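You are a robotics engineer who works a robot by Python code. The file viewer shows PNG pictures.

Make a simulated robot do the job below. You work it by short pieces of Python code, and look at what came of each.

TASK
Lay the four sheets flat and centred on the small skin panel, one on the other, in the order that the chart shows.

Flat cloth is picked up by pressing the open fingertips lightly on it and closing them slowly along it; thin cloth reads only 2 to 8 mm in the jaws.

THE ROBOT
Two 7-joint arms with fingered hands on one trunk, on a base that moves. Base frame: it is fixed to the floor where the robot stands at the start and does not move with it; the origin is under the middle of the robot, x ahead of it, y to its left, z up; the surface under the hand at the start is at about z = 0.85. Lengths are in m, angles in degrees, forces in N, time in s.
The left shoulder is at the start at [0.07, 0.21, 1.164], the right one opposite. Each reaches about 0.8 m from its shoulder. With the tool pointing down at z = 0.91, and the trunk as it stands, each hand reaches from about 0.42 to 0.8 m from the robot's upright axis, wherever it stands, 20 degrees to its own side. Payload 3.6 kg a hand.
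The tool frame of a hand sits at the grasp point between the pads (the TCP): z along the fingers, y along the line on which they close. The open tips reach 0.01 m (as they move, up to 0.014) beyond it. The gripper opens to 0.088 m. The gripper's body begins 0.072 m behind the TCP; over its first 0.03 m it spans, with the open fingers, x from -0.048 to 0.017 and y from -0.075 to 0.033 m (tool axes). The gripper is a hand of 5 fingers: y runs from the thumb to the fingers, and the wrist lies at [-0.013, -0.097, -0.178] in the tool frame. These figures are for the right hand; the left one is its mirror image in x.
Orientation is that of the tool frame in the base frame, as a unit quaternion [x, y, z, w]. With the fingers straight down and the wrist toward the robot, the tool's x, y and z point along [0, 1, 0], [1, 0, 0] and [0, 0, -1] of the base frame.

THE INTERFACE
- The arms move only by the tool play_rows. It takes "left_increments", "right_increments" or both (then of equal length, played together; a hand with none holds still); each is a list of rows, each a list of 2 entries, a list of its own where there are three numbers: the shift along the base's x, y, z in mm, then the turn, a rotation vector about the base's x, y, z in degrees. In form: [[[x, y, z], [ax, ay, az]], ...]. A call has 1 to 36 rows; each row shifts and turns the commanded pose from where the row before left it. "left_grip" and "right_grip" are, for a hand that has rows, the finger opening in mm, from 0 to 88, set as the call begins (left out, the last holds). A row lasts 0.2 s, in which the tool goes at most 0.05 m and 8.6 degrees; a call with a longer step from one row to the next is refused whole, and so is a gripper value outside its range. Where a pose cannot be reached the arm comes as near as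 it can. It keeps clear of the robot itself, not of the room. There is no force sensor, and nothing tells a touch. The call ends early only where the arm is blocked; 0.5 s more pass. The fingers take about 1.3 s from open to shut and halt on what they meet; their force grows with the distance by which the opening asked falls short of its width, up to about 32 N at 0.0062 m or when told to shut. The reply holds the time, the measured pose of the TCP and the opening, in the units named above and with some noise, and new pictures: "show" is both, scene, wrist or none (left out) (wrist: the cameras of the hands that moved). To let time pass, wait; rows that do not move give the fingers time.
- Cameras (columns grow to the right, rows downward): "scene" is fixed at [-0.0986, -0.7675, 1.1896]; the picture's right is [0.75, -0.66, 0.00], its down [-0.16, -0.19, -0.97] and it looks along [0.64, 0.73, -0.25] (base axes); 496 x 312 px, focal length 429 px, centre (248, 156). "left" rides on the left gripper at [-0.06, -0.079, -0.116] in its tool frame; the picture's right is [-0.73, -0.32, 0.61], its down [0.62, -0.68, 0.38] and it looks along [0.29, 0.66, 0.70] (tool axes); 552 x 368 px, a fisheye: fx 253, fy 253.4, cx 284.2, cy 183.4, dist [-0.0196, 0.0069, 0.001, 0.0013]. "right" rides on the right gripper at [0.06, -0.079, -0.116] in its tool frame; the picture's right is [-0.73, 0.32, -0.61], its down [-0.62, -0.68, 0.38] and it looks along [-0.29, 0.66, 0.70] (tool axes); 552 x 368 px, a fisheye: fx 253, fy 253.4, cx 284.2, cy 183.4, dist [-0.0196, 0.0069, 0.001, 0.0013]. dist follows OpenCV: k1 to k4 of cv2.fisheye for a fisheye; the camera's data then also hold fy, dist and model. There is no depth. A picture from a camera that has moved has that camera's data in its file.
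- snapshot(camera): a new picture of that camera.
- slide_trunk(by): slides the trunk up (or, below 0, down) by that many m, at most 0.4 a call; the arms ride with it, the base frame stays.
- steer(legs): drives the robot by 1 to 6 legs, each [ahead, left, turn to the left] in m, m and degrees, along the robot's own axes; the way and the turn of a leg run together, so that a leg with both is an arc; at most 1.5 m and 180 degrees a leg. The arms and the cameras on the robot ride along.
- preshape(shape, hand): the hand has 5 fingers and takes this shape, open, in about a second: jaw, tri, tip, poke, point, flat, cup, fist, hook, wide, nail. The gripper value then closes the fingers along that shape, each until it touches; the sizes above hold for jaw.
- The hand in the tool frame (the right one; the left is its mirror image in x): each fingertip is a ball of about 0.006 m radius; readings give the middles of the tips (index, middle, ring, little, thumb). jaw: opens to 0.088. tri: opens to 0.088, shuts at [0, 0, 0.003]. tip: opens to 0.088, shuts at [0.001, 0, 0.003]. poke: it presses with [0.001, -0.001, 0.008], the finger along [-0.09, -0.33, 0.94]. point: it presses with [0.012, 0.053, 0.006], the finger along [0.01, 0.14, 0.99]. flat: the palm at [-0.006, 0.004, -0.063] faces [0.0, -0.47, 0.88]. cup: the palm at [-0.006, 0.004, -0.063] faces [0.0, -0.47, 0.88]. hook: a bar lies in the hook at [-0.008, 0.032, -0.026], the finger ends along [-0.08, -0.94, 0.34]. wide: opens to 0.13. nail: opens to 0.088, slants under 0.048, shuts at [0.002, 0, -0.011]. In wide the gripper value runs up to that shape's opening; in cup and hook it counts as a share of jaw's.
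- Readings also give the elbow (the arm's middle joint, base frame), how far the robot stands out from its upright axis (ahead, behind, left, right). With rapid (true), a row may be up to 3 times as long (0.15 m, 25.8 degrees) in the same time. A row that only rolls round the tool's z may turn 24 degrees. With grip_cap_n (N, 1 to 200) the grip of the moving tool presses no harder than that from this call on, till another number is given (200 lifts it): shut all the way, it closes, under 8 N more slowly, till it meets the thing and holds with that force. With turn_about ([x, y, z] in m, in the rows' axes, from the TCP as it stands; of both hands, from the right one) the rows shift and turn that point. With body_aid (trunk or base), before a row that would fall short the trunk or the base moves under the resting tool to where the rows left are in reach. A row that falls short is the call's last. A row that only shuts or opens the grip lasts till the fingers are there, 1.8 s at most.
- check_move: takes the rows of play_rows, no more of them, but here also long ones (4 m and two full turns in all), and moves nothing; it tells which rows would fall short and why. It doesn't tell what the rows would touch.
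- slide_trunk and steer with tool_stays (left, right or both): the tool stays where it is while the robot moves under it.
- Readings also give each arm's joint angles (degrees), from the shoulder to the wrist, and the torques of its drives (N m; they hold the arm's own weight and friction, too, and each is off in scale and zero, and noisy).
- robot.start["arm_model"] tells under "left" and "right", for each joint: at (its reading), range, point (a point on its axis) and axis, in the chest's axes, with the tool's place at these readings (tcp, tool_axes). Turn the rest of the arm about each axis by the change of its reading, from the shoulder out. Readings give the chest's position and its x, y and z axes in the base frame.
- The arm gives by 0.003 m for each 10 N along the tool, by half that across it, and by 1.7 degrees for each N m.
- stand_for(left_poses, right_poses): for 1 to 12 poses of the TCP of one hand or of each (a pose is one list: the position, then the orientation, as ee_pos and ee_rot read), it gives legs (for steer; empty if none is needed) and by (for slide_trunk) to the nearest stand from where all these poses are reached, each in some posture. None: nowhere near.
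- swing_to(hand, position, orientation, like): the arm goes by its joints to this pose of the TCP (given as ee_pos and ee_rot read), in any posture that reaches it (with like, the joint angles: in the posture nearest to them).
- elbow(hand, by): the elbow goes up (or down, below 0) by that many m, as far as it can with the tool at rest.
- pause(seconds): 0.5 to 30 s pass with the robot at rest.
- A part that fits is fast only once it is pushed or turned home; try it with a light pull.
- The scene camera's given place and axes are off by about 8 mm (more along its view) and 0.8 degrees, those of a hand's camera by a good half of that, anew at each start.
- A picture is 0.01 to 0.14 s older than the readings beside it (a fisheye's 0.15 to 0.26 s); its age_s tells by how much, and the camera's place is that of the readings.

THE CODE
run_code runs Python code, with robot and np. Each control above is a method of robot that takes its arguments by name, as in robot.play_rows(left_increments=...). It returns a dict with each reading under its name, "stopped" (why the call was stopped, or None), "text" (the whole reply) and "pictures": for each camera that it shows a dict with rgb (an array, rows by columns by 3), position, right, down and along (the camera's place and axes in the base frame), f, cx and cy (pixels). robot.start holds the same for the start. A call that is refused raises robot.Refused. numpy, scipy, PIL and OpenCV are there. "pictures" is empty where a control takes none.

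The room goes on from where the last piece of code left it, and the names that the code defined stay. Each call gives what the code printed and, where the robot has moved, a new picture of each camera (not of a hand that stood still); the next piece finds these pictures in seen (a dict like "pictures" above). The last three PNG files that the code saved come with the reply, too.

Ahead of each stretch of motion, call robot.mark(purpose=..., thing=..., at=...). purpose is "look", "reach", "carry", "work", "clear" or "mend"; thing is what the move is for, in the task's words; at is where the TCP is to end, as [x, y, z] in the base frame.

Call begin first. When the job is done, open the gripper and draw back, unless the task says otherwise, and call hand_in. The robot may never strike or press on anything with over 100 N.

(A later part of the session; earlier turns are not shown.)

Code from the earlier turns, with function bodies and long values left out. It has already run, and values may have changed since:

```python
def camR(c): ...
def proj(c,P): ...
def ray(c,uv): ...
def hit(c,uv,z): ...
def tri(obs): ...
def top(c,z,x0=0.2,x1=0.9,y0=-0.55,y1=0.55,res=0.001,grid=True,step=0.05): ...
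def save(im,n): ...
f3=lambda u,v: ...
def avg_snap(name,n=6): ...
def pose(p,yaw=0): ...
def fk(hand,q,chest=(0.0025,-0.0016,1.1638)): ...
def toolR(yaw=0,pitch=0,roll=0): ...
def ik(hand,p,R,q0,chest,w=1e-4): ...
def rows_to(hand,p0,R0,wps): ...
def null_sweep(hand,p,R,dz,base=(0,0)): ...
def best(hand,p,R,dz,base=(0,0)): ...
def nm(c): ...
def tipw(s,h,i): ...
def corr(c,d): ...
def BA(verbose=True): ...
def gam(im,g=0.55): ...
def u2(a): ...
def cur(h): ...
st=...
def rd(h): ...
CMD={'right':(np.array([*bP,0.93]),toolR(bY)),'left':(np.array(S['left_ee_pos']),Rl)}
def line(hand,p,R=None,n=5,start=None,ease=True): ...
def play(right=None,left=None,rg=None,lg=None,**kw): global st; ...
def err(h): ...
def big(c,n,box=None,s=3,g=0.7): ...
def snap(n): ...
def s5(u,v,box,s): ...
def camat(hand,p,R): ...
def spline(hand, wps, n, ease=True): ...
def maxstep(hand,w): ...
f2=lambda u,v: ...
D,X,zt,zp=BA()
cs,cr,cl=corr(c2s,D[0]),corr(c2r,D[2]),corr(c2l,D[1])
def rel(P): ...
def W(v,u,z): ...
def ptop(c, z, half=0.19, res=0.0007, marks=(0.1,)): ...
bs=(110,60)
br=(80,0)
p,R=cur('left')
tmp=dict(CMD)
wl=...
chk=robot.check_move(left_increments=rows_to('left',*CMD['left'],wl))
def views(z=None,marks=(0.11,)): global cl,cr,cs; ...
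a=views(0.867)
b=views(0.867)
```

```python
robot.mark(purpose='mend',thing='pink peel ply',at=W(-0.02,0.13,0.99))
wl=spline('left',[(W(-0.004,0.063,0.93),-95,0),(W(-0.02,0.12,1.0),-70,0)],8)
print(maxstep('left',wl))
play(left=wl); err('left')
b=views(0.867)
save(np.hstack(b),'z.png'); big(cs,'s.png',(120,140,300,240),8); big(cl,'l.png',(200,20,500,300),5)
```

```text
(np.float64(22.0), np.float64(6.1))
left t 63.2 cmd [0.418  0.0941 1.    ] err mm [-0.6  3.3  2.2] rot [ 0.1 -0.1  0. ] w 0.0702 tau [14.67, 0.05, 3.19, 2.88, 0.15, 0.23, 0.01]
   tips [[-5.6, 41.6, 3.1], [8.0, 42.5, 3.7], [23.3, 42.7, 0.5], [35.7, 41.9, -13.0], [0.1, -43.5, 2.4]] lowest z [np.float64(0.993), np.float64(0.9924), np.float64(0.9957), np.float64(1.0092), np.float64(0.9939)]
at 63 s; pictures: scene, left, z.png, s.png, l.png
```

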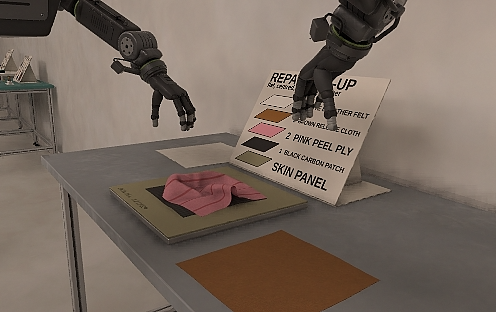

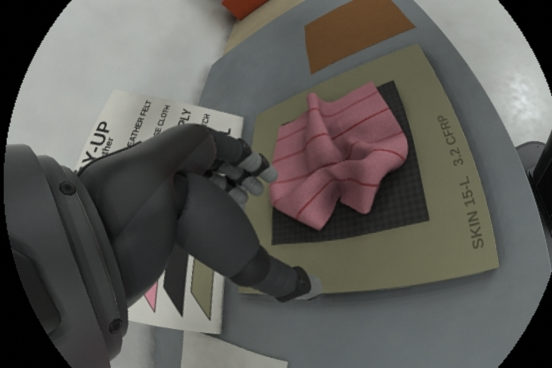

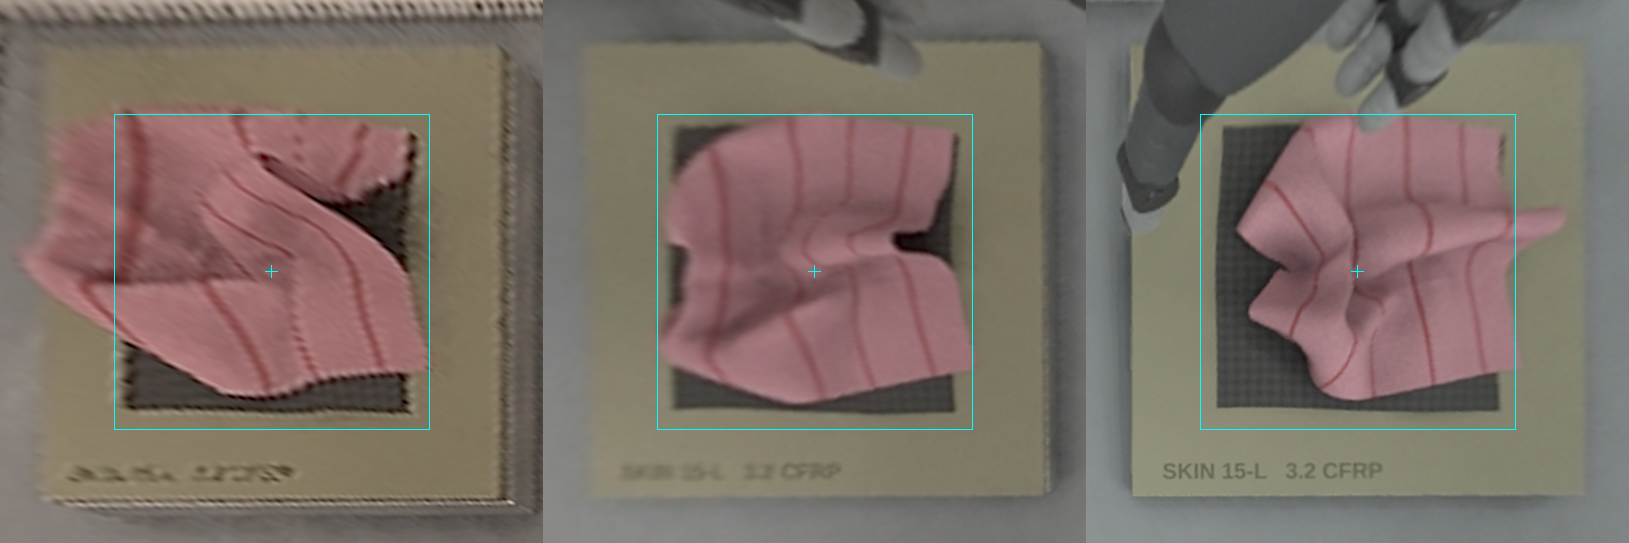

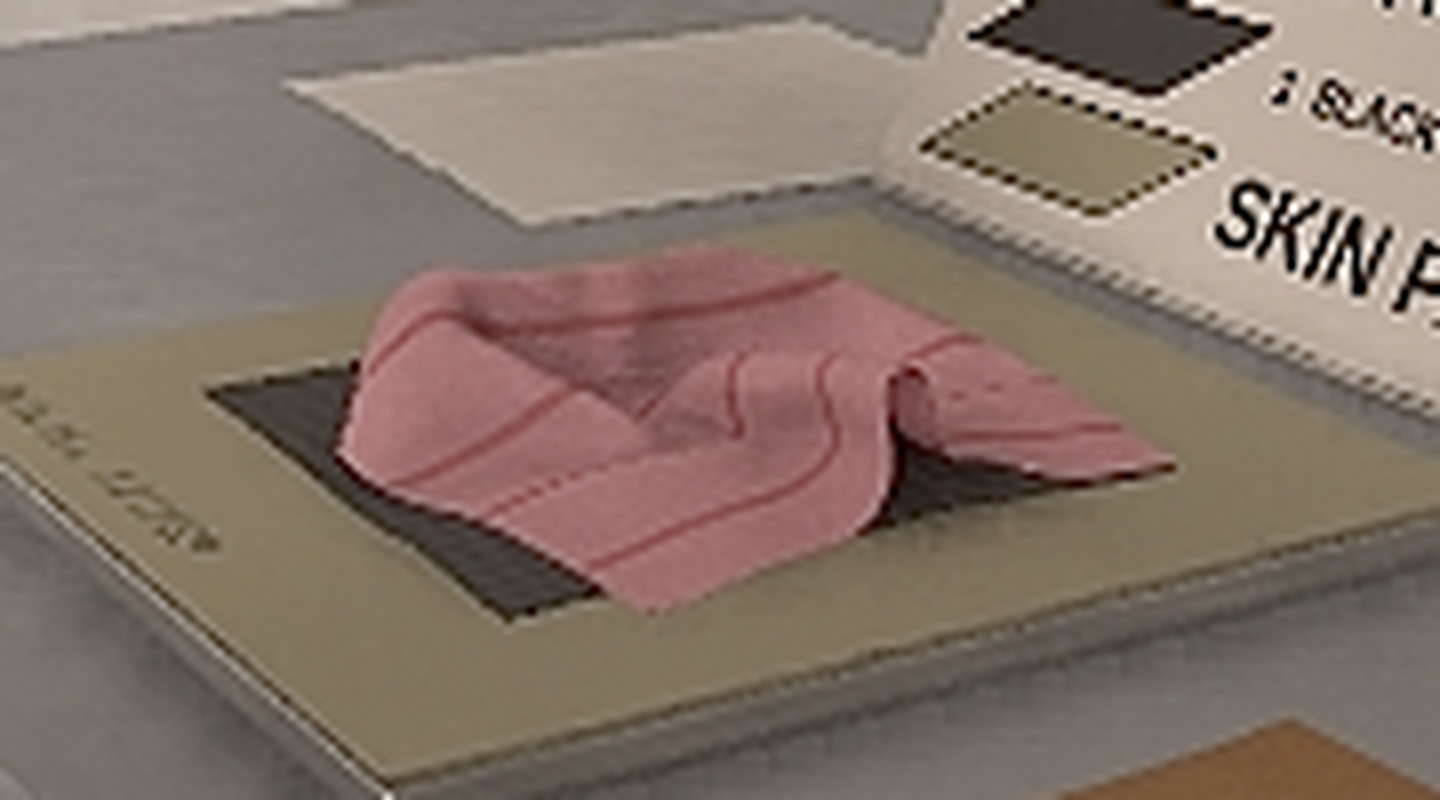

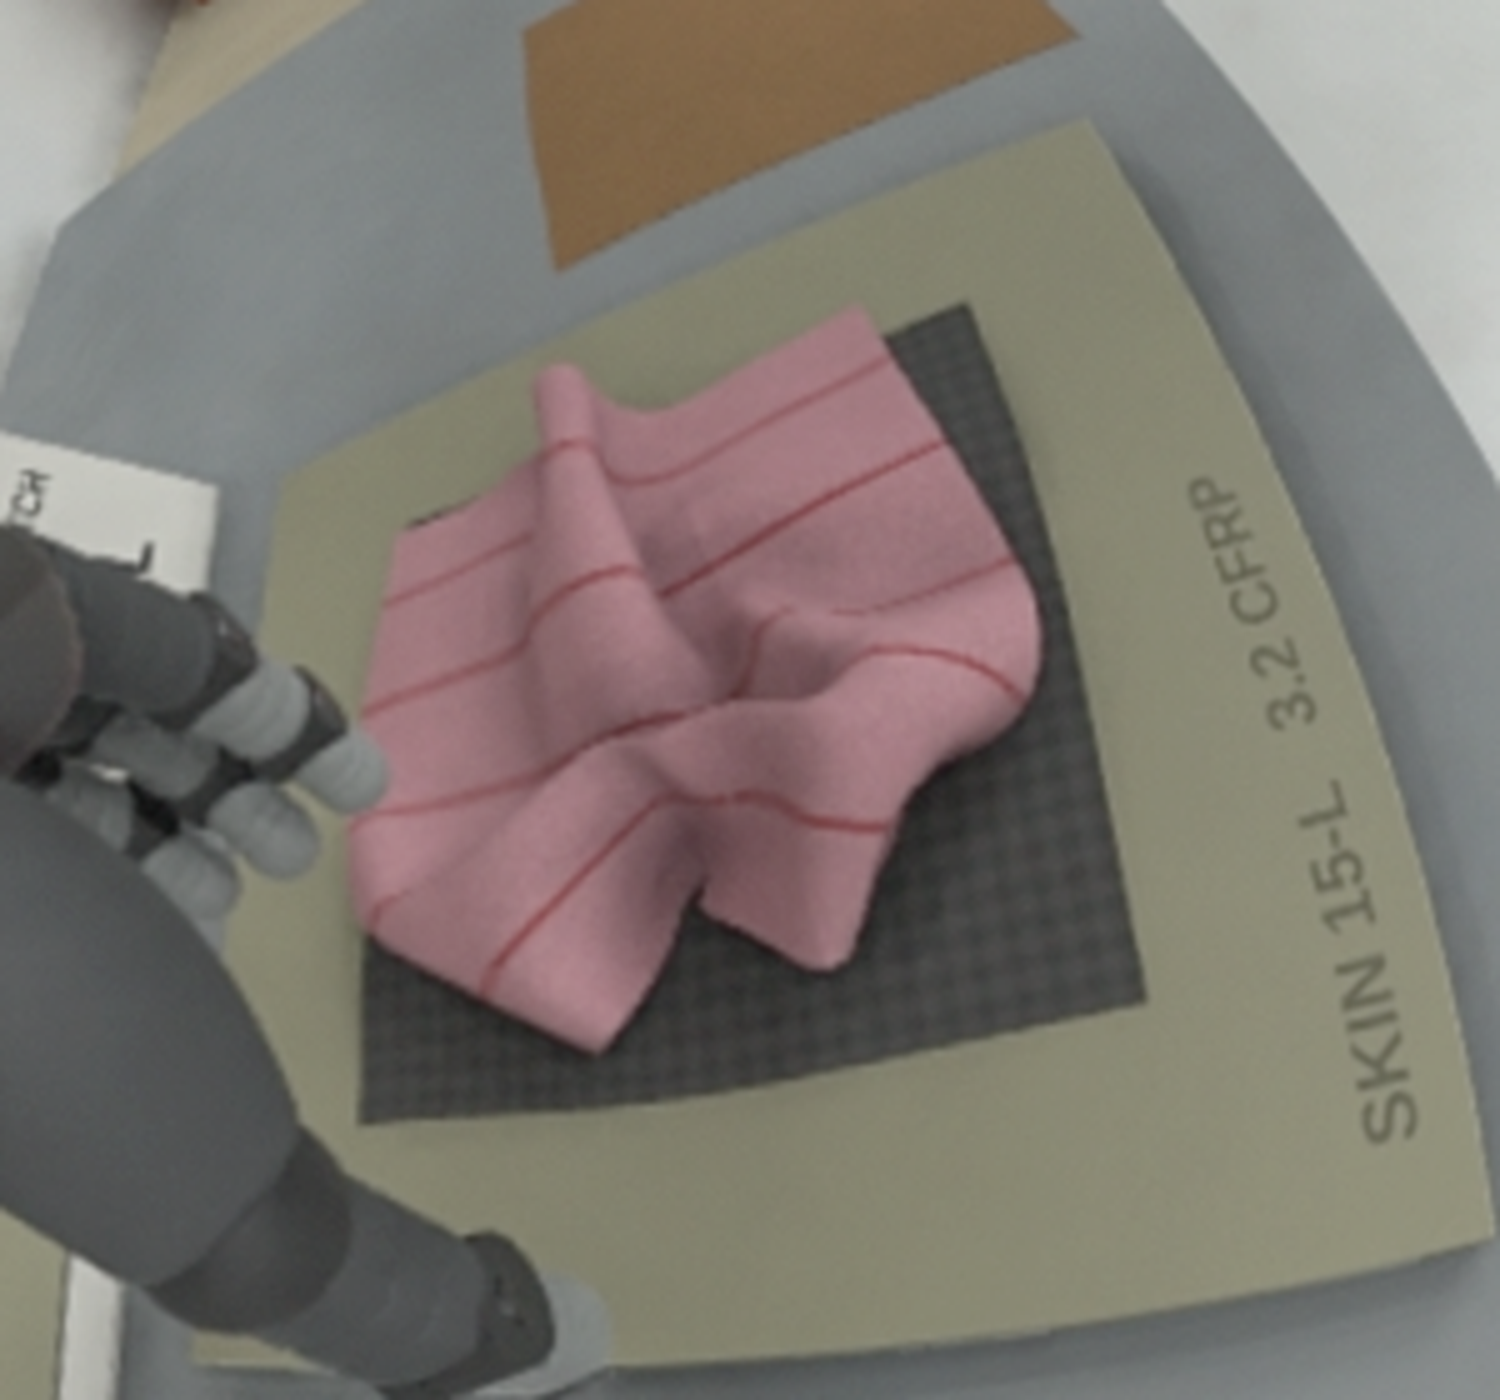

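```python
big(cr,'r.png',(140,40,320,200),7)
bs=(120,140); bl=(200,20)
for n,o in {'fluteEnd':[(cs,s5(905,372,bs,8)),(cl,s5(558,366,bl,5))],'s5top':[(cs,s5(826,368,bs,8)),(cl,s5(570,442,bl,5))],'s4top':[(cs,s5(740,355,bs,8)),(cl,s5(605,573,bl,5))],
 'cNR':[(cs,s5(655,614,bs,8)),(cl,s5(858,303,bl,5))],'cFR':[(cs,s5(1178,463,bs,8)),(cl,s5(400,530,bl,5))],
 'bkNR':[(cs,s5(508,622,bs,8)),(cl,s5(967,302,bl,5))],'bkNL':[(cs,s5(203,390,bs,8)),(cl,s5(1147,1002,bl,5))],
 's2N':[(cs,s5(363,377,bs,8)),(cl,s5(1022,698,bl,5))],'s3N':[(cs,s5(392,487,bs,8)),(cl,s5(1015,562,bl,5))]}.items():
    P,e=tri(o); print(n,rel(P),np.round(e,1).tolist())
print('bkFL',rel(hit(cl,s5(358,1124,bl,5),0.866)))
for n,h,p,y in [('flute','right',W(0.02,-0.085,0.895),0),('flute','right',W(0.02,-0.085,0.895),20),('cNR','right',W(-0.05,-0.135,0.875),83),('cFR','left',W(0.08,-0.125,0.875),-97),
  ('hi','right',W(-0.09,0.12,1.08),83),('hi','left',W(0.09,0.12,1.08),-97),('up','right',W(-0.09,-0.05,1.08),83),('up','left',W(0.09,-0.05,1.08),-97),('end','right',W(-0.09,-0.07,0.88),83),('end','left',W(0.09,-0.07,0.88),-97)]:
    print(n,h,best(h,p,toolR(y),0.18))
print(st['left_joint angles'],st['right_joint angles'])
```

```text
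fluteEnd [ 0.0131 -0.0944  0.9069] [[-0.4, 0.4], [-0.7, -0.2]]
s5top [ 0.0099 -0.0654  0.9026] [[0.7, -0.6], [1.4, 0.3]]
s4top [ 0.0069 -0.0251  0.8949] [[0.4, -0.3], [0.9, 0.2]]
cNR [-0.0676 -0.113   0.8679] [[0.3, -0.2], [0.5, 0.1]]
cFR [ 0.097  -0.0998  0.8682] [[0.1, -0.1], [0.2, 0.0]]
bkNR [-0.0982 -0.0974  0.8675] [[0.4, -0.2], [0.7, 0.1]]
bkNL [-0.096   0.0994  0.8684] [[0.4, -0.1], [0.9, 0.1]]
s2N [-0.08    0.0348  0.886 ] [[-1.6, 0.6], [-3.3, -0.4]]
s3N [-0.0879 -0.0074  0.8707] [[-0.1, 0.0], [-0.1, -0.0]]
bkFL [0.1025 0.0938 0.866 ]
flute right m17 n29 q[76, 31, -129, 110, 15, -64, 117] el[0.33, -0.35, 1.26]
flute right m31 n27 q[65, 42, -114, 110, 11, -50, 87] el[0.29, -0.4, 1.23]
cNR right m40 n36 q[52, 56, -100, 104, 86, -26, -46] el[0.22, -0.45, 1.22]
cFR left m7 n42 q[56, -16, -88, 23, -74, 48, 104] el[0.31, 0.09, 1.19]
hi right m27 n36 q[102, 13, -118, 117, -114, 28, -144] el[0.37, -0.25, 1.4]
hi left m31 n26 q[96, 33, -115, 82, -44, 50, 109] el[0.34, 0.35, 1.36]
up right m8 n20 q[112, 44, -135, 136, 71, -22, 13] el[0.29, -0.41, 1.41]
up left m34 n33 q[91, 11, -109, 74, -54, 45, 129] el[0.38, 0.24, 1.34]
end right m33 n34 q[59, 47, -112, 111, 55, -23, -8] el[0.26, -0.42, 1.22]
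end left m19 n50 q[58, -4, -89, 37, -75, 49, 108] el[0.33, 0.16, 1.18]
[86.3, 49.3, -119.5, 116.3, 68.9, -25.7, 4.5] [70.2, 82.5, -86.7, 104.7, 118.7, -55.4, -67.7]
at 63 s; pictures: r.png
```

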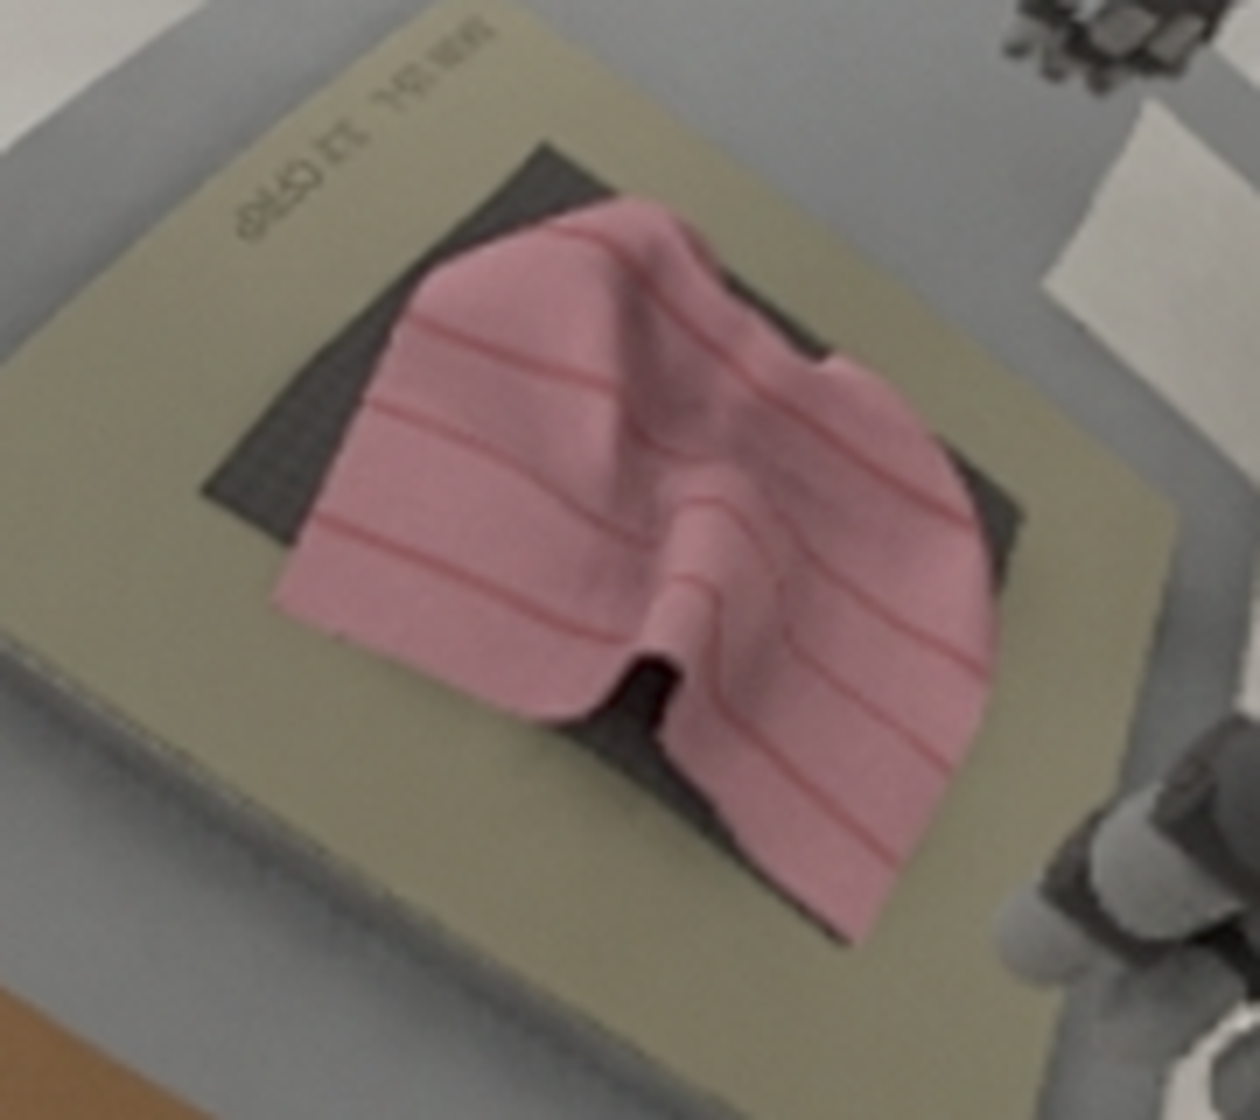

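```python
robot.mark(purpose='mend',thing='pink peel ply',at=W(0.011,-0.078,0.891))
wr=spline('right',[(W(0.008,-0.10,0.96),20,0),(W(0.011,-0.078,0.891),10,0)],14)
wl=spline('left',[(W(-0.097,0.119,0.91),-70,0),(W(-0.100,0.119,0.8745),-70,1.5)],14)
print(maxstep('right',wr),maxstep('left',wl))
def ok(wr=None,wl=None):
    a={}; n=max(len(wr or []),len(wl or []))
    for h,w in (('right',wr),('left',wl)):
        if w: a[h+'_increments']=rows_to(h,*CMD[h],w+[w[-1]]*(n-len(w)))
    t=robot.check_move(**a)['text']; good='fall short' not in t
    print(t.split('\n')[0] if good else t); return good
if ok(wr,wl):
    play(right=wr,left=wl,rg=52); err('right'); err('left')
    b=views(0.867); save(np.hstack(b),'z.png'); big(cs,'s.png',(90,100,340,260),5); big(cr,'r.png',None,2)
```

```text
(np.float64(27.8), np.float64(6.5)) (np.float64(14.7), np.float64(0.5))
every row is in reach
right t 66.9 cmd [ 0.4253 -0.1062  0.891 ] err mm [ 1.   1.2 -0.7] rot [ 0.1  0.2 -0.2] w 0.0529 tau [9.33, 2.82, 4.06, 3.89, -0.37, 0.15, 0.09]
   tips [[4.6, 32.1, 2.9], [-9.3, 32.1, 3.0], [-22.8, 32.4, 0.4], [-35.5, 34.4, -9.0], [-0.1, -32.2, 3.2]] lowest z [np.float64(0.8813), np.float64(0.8812), np.float64(0.8837), np.float64(0.8931), np.float64(0.8812)]
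left t 66.9 cmd [0.3384 0.1025 0.8745] err mm [-1.4  2.8  2.4] rot [-0.3 -0.2  0.1] w 0.0701 tau [9.56, 2.7, 1.09, 3.48, 0.2, -0.13, -0.04]
   tips [[-5.6, 41.6, 3.1], [9.7, 41.9, 3.7], [23.3, 42.7, 0.5], [35.7, 41.9, -13.0], [0.1, -43.5, 2.4]] lowest z [np.float64(0.867), np.float64(0.8664), np.float64(0.8696), np.float64(0.8831), np.float64(0.8694)]
at 67 s; pictures: scene, right, left, z.png, s.png, r.png
```

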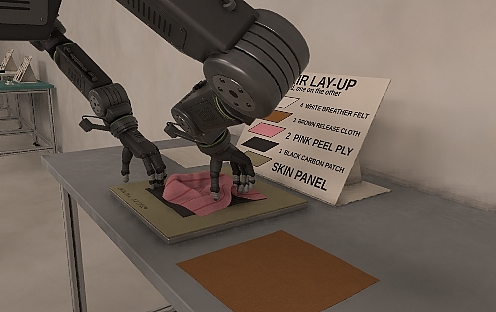

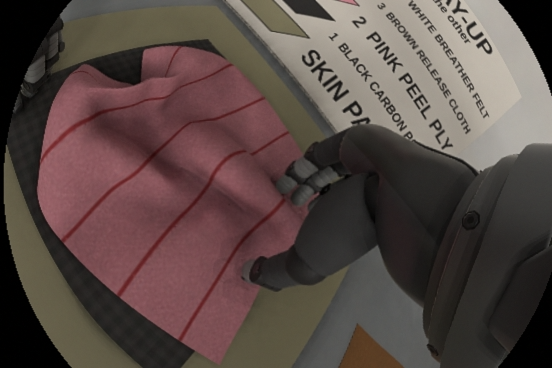

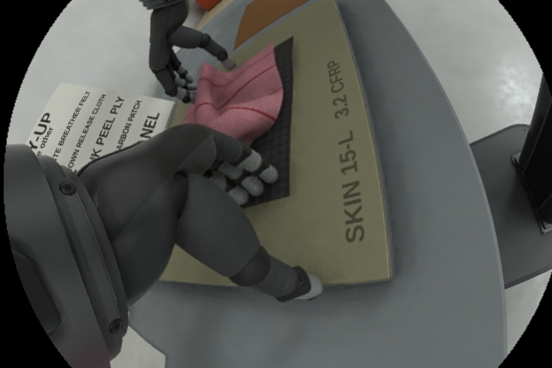

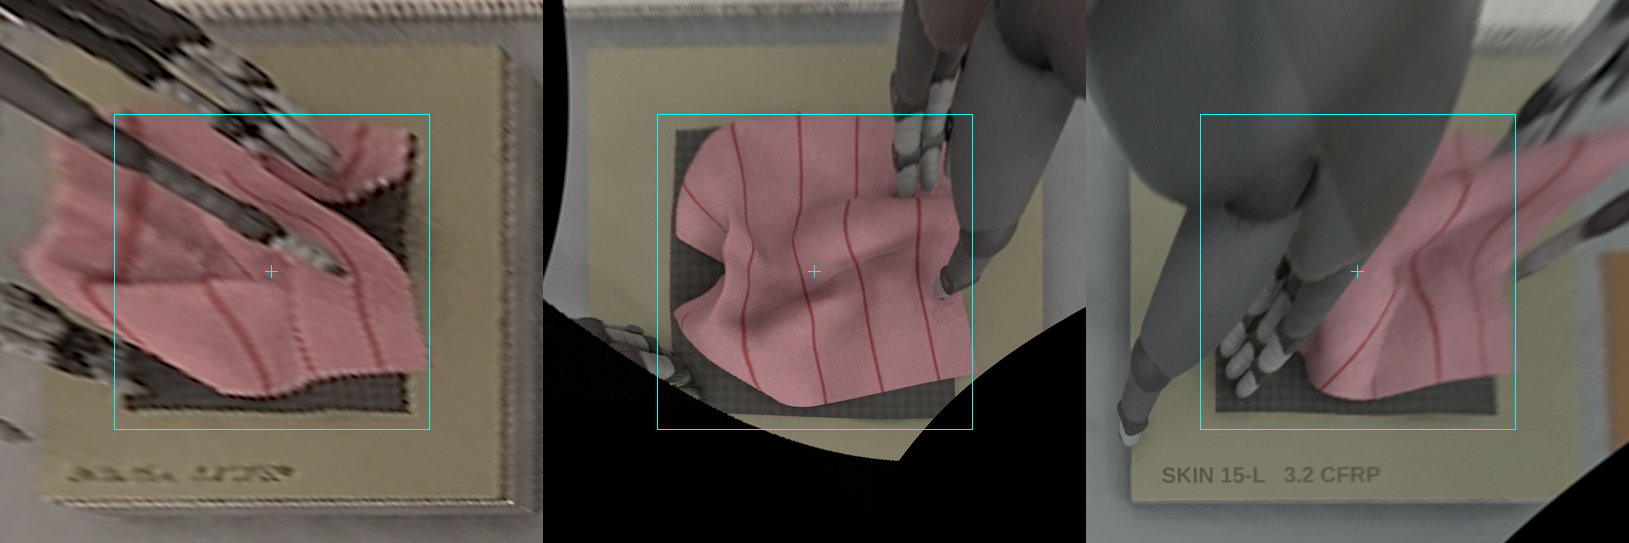

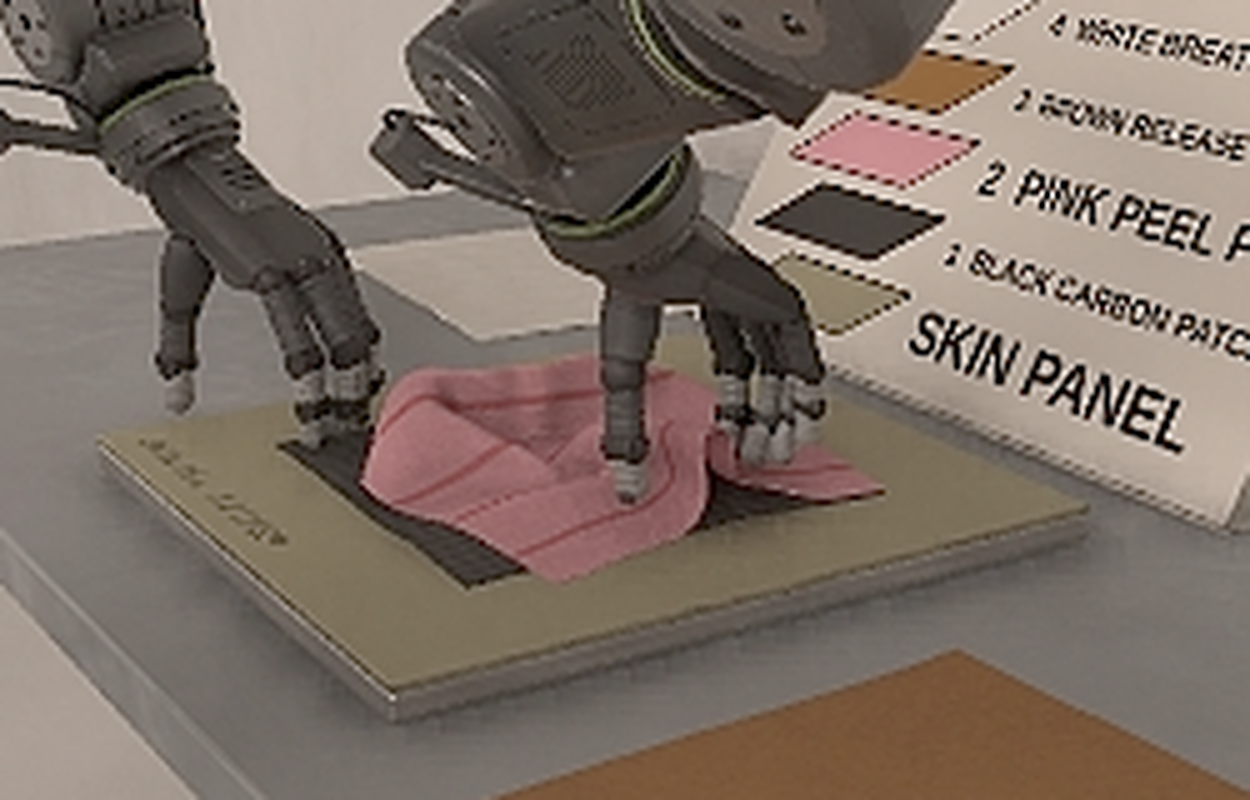

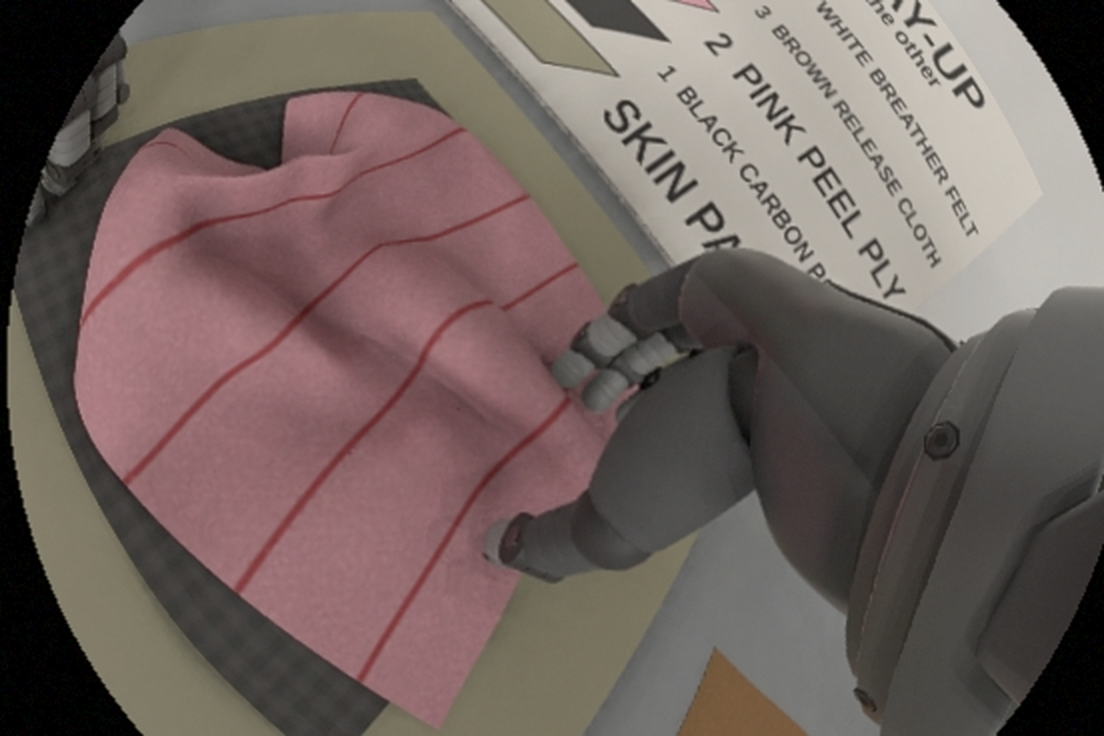

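```python
play(right=spline('right',[(W(0.011,-0.078,0.895),10,0)],2)+[(np.array(W(0.011,-0.078,0.895)),toolR(10))]*4,rg=0,grip_cap_n=8); err('right')
play(right=spline('right',[(W(0.011,-0.124,0.897),5,0)],7)); err('right')
b=views(0.867); save(np.hstack(b),'z.png'); big(cs,'s.png',(90,100,340,260),5); big(cr,'r.png',None,2)
```

```text
right t 68.7 cmd [ 0.4253 -0.1062  0.895 ] err mm [1.  1.  0.8] rot [ 0.1  0.2 -0. ] w 0.0015 tau [9.0, 2.11, 4.11, 3.35, -0.42, 0.13, 0.11]
   tips [[5.1, 6.5, 3.7], [-9.4, 7.5, 3.7], [-22.5, 8.2, 0.2], [-36.2, 7.9, -10.7], [-0.2, -9.7, 2.3]] lowest z [np.float64(0.8861), np.float64(0.8861), np.float64(0.8895), np.float64(0.9004), np.float64(0.8875)]
right t 70.7 cmd [ 0.4198 -0.1519  0.897 ] err mm [-0.   1.1 -0.1] rot [ 0.1  0.1 -0.1] w 0.0002 tau [8.71, 3.92, 4.2, 3.21, -0.36, 0.02, 0.06]
   tips [[5.1, 4.9, 5.5], [-10.5, 1.5, 3.7], [-22.9, -2.3, -0.1], [-36.5, 0.3, -10.1], [-0.6, -4.7, 2.9]] lowest z [np.float64(0.8854), np.float64(0.8872), np.float64(0.891), np.float64(0.9009), np.float64(0.888)]
at 71 s; pictures: scene, right, z.png, s.png, r.png
```

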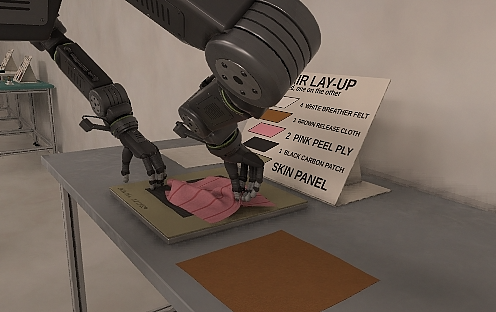

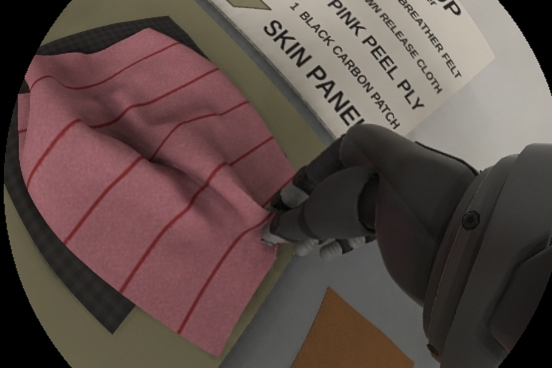

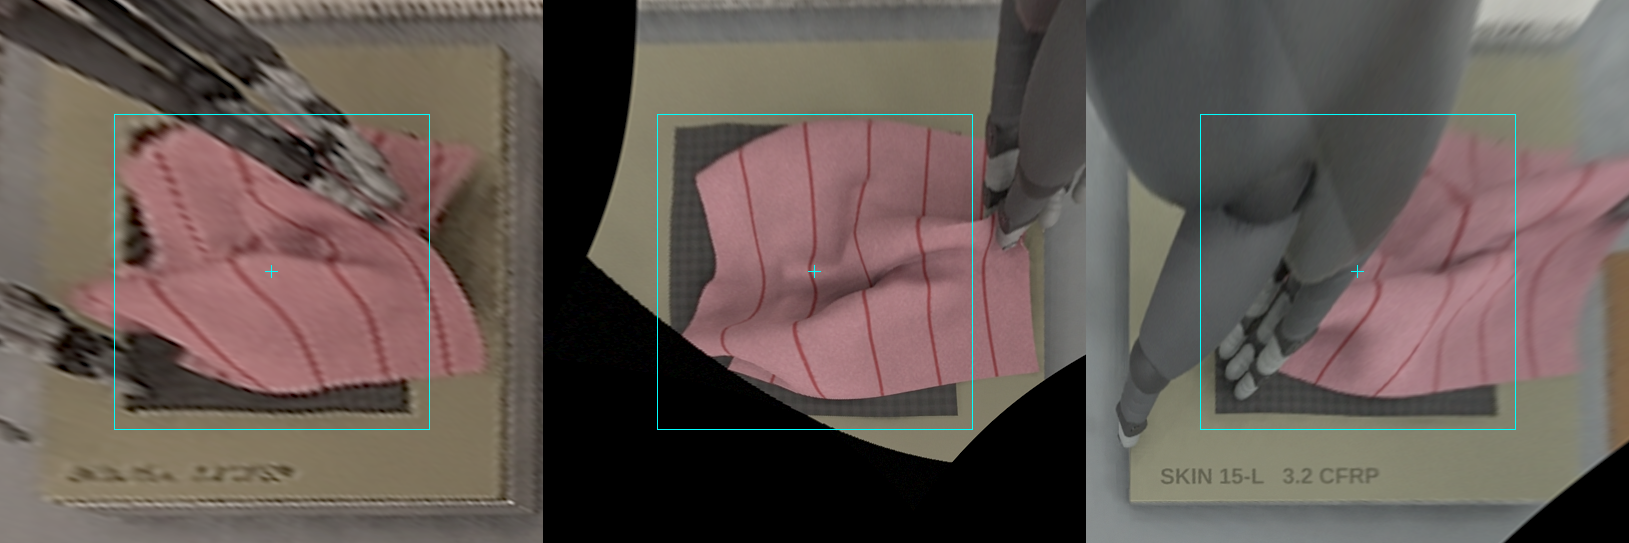

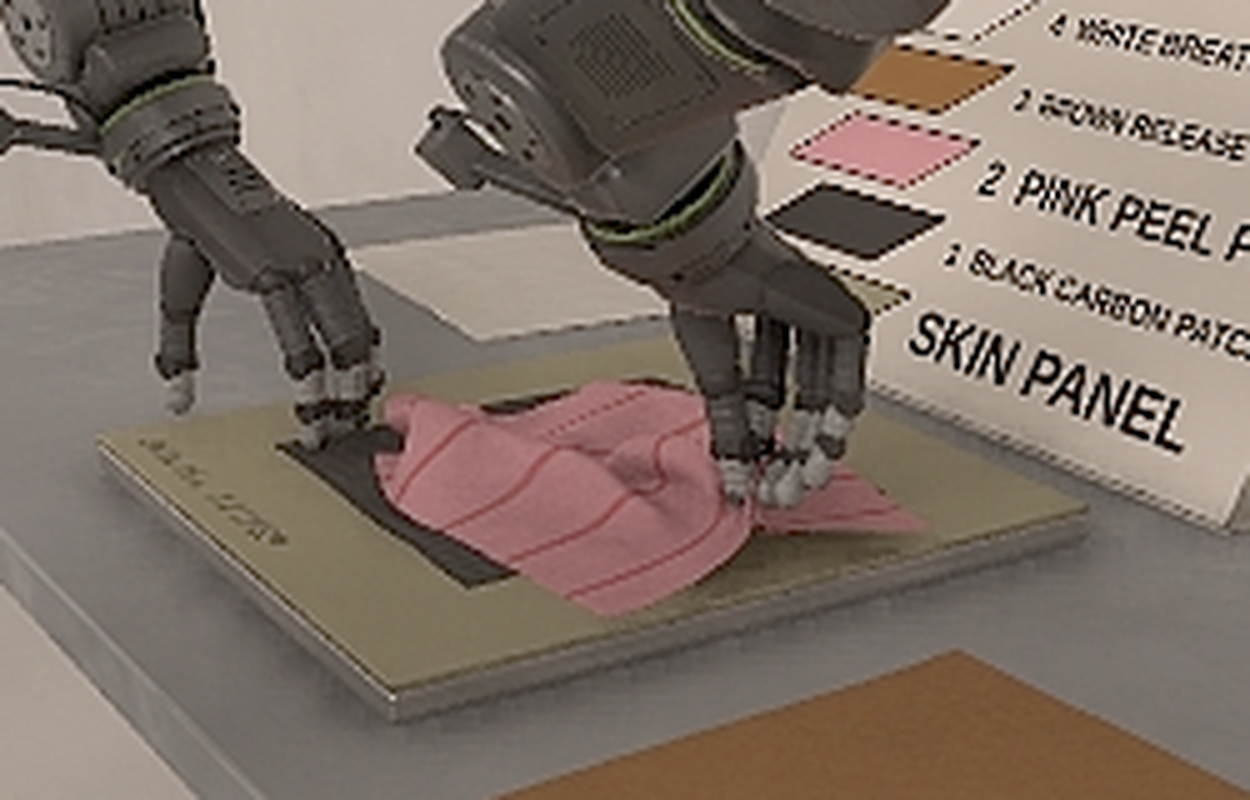

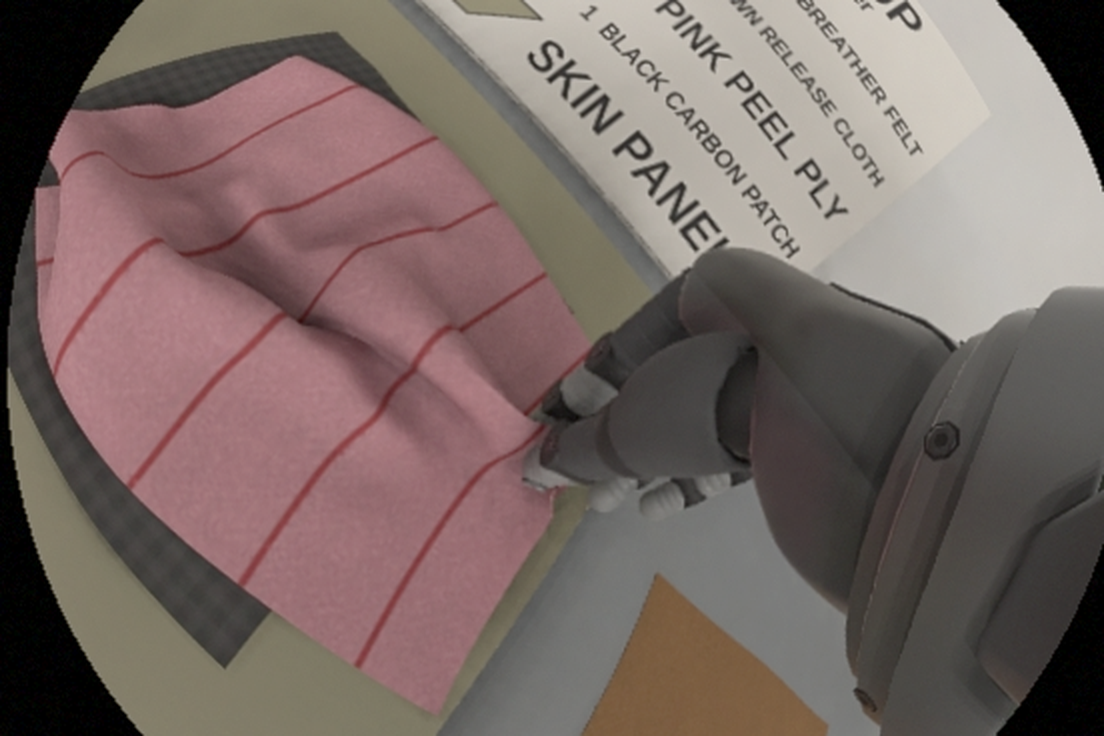

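```python
robot.mark(purpose='mend',thing='pink peel ply',at=W(-0.054,-0.128,0.873))
wr=[CMD['right']]*2+spline('right',[(W(0.008,-0.125,0.922),12,0),(W(-0.035,-0.128,0.922),50,0),(W(-0.054,-0.128,0.888),80,0)],13)
print(maxstep('right',wr))
if ok(wr):
    play(right=wr,rg=25); err('right')
    b=views(0.867); save(np.hstack(b),'z.png'); big(cs,'s.png',(90,100,340,260),5); big(cr,'r.png',None,2)
    print([rel(tipw(st,'right',i)) for i in range(5)])
```

```text
(np.float64(12.7), np.float64(8.3))
every row is in reach
right t 75.1 cmd [ 0.3548 -0.1482  0.888 ] err mm [ 0.6 -0.8 -0.4] rot [-0.2  0.1  0. ] w 0.0239 tau [10.47, 0.22, 3.22, 1.55, 0.1, 0.51, 0.07]
   tips [[4.2, 19.4, 2.5], [-9.5, 18.4, 3.0], [-23.8, 18.6, 0.6], [-35.9, 20.8, -10.8], [-0.2, -19.4, 2.9]] lowest z [np.float64(0.879), np.float64(0.8785), np.float64(0.8809), np.float64(0.8923), np.float64(0.8788)]
[array([-0.0565, -0.1092,  0.885 ]), array([-0.0428, -0.1109,  0.8845]), array([-0.0285, -0.1115,  0.8869]), array([-0.0163, -0.1099,  0.8983]), array([-0.0542, -0.1481,  0.8848])]
at 75 s; pictures: scene, right, z.png, s.png, r.png
```

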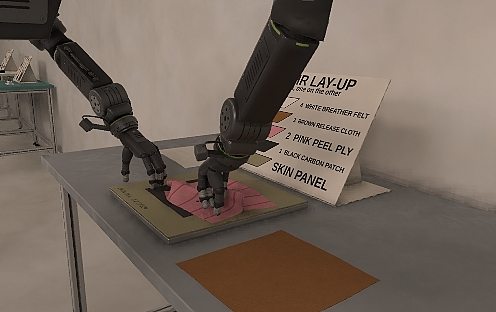

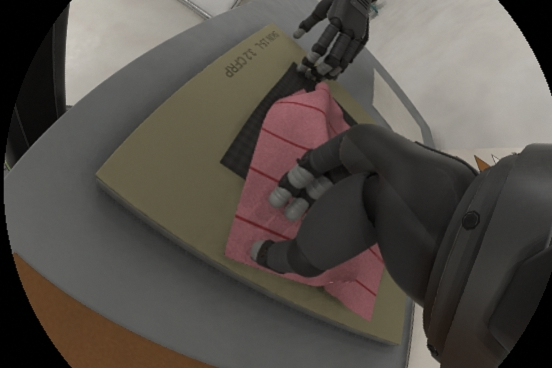

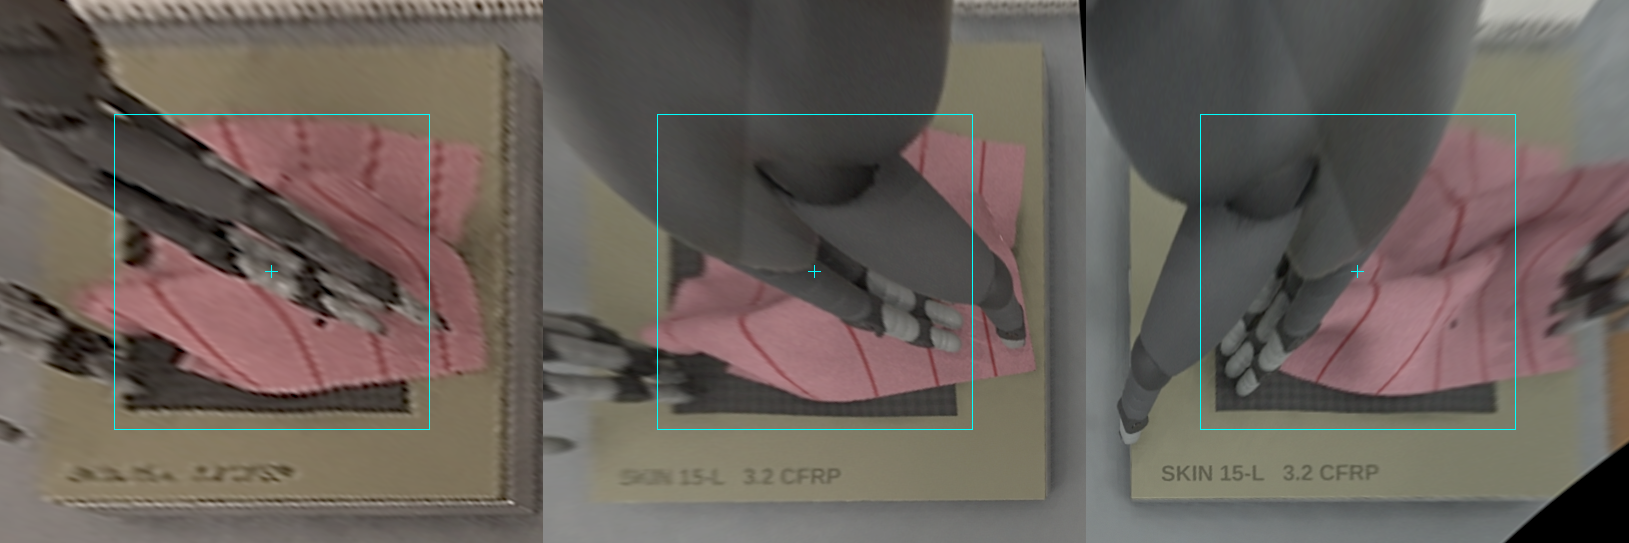

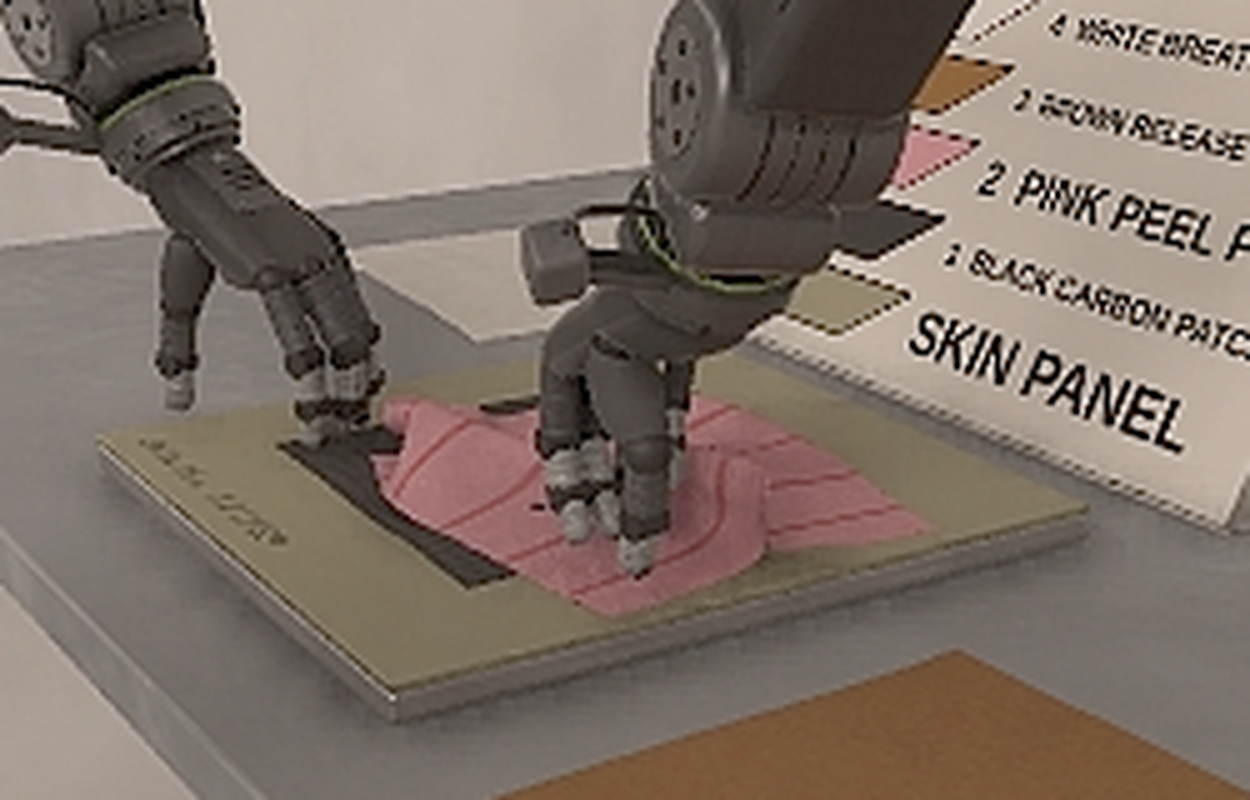

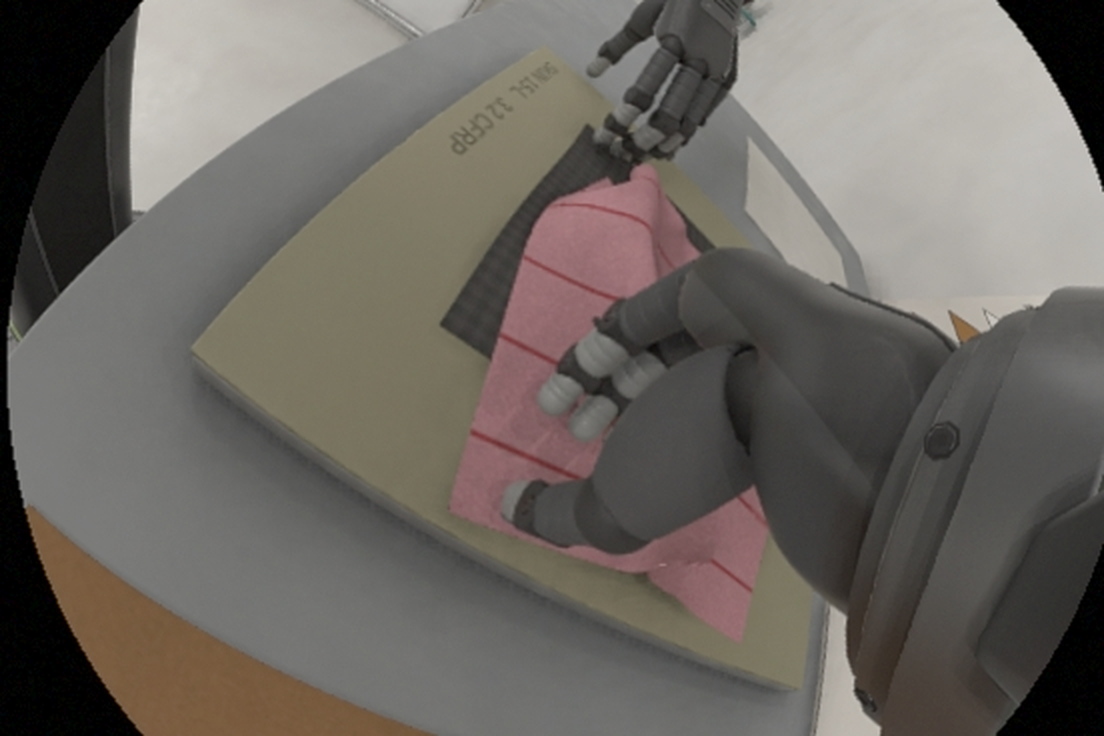

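```python
play(right=spline('right',[(W(-0.055,-0.126,0.8735),80,0)],3)); err('right')
play(right=[CMD['right']]*4,rg=0,grip_cap_n=16); err('right')
b=views(0.867); save(np.hstack(b),'z.png'); big(cs,'s.png',(140,130,300,240),7); big(cr,'r.png',(150,80,420,340),4)
```

```text
right t 76.3 cmd [ 0.3541 -0.1461  0.8735] err mm [0.3 0.8 2.7] rot [-0.2  0.1  0. ] w 0.0247 tau [8.09, 1.28, 1.48, 1.08, -0.08, -0.01, 0.02]
   tips [[4.5, 18.4, 2.5], [-9.3, 17.7, 3.2], [-23.8, 18.6, 0.6], [-35.9, 20.8, -10.8], [0.1, -19.6, 3.1]] lowest z [np.float64(0.8676), np.float64(0.8669), np.float64(0.8695), np.float64(0.8809), np.float64(0.8672)]
right t 77.8 cmd [ 0.3541 -0.1461  0.8735] err mm [0.5 1.2 3.4] rot [-0.2  0.1  0. ] w 0.0002 tau [6.82, 1.73, 0.86, -0.16, -0.17, -0.57, 0.02]
   tips [[5.7, 4.1, 3.5], [-8.9, 1.9, 4.4], [-22.8, -1.4, -0.6], [-36.5, 1.8, -10.1], [0.0, -8.2, 4.5]] lowest z [np.float64(0.8674), np.float64(0.8665), np.float64(0.8715), np.float64(0.8809), np.float64(0.8664)]
at 78 s; pictures: scene, right, z.png, s.png, r.png
```

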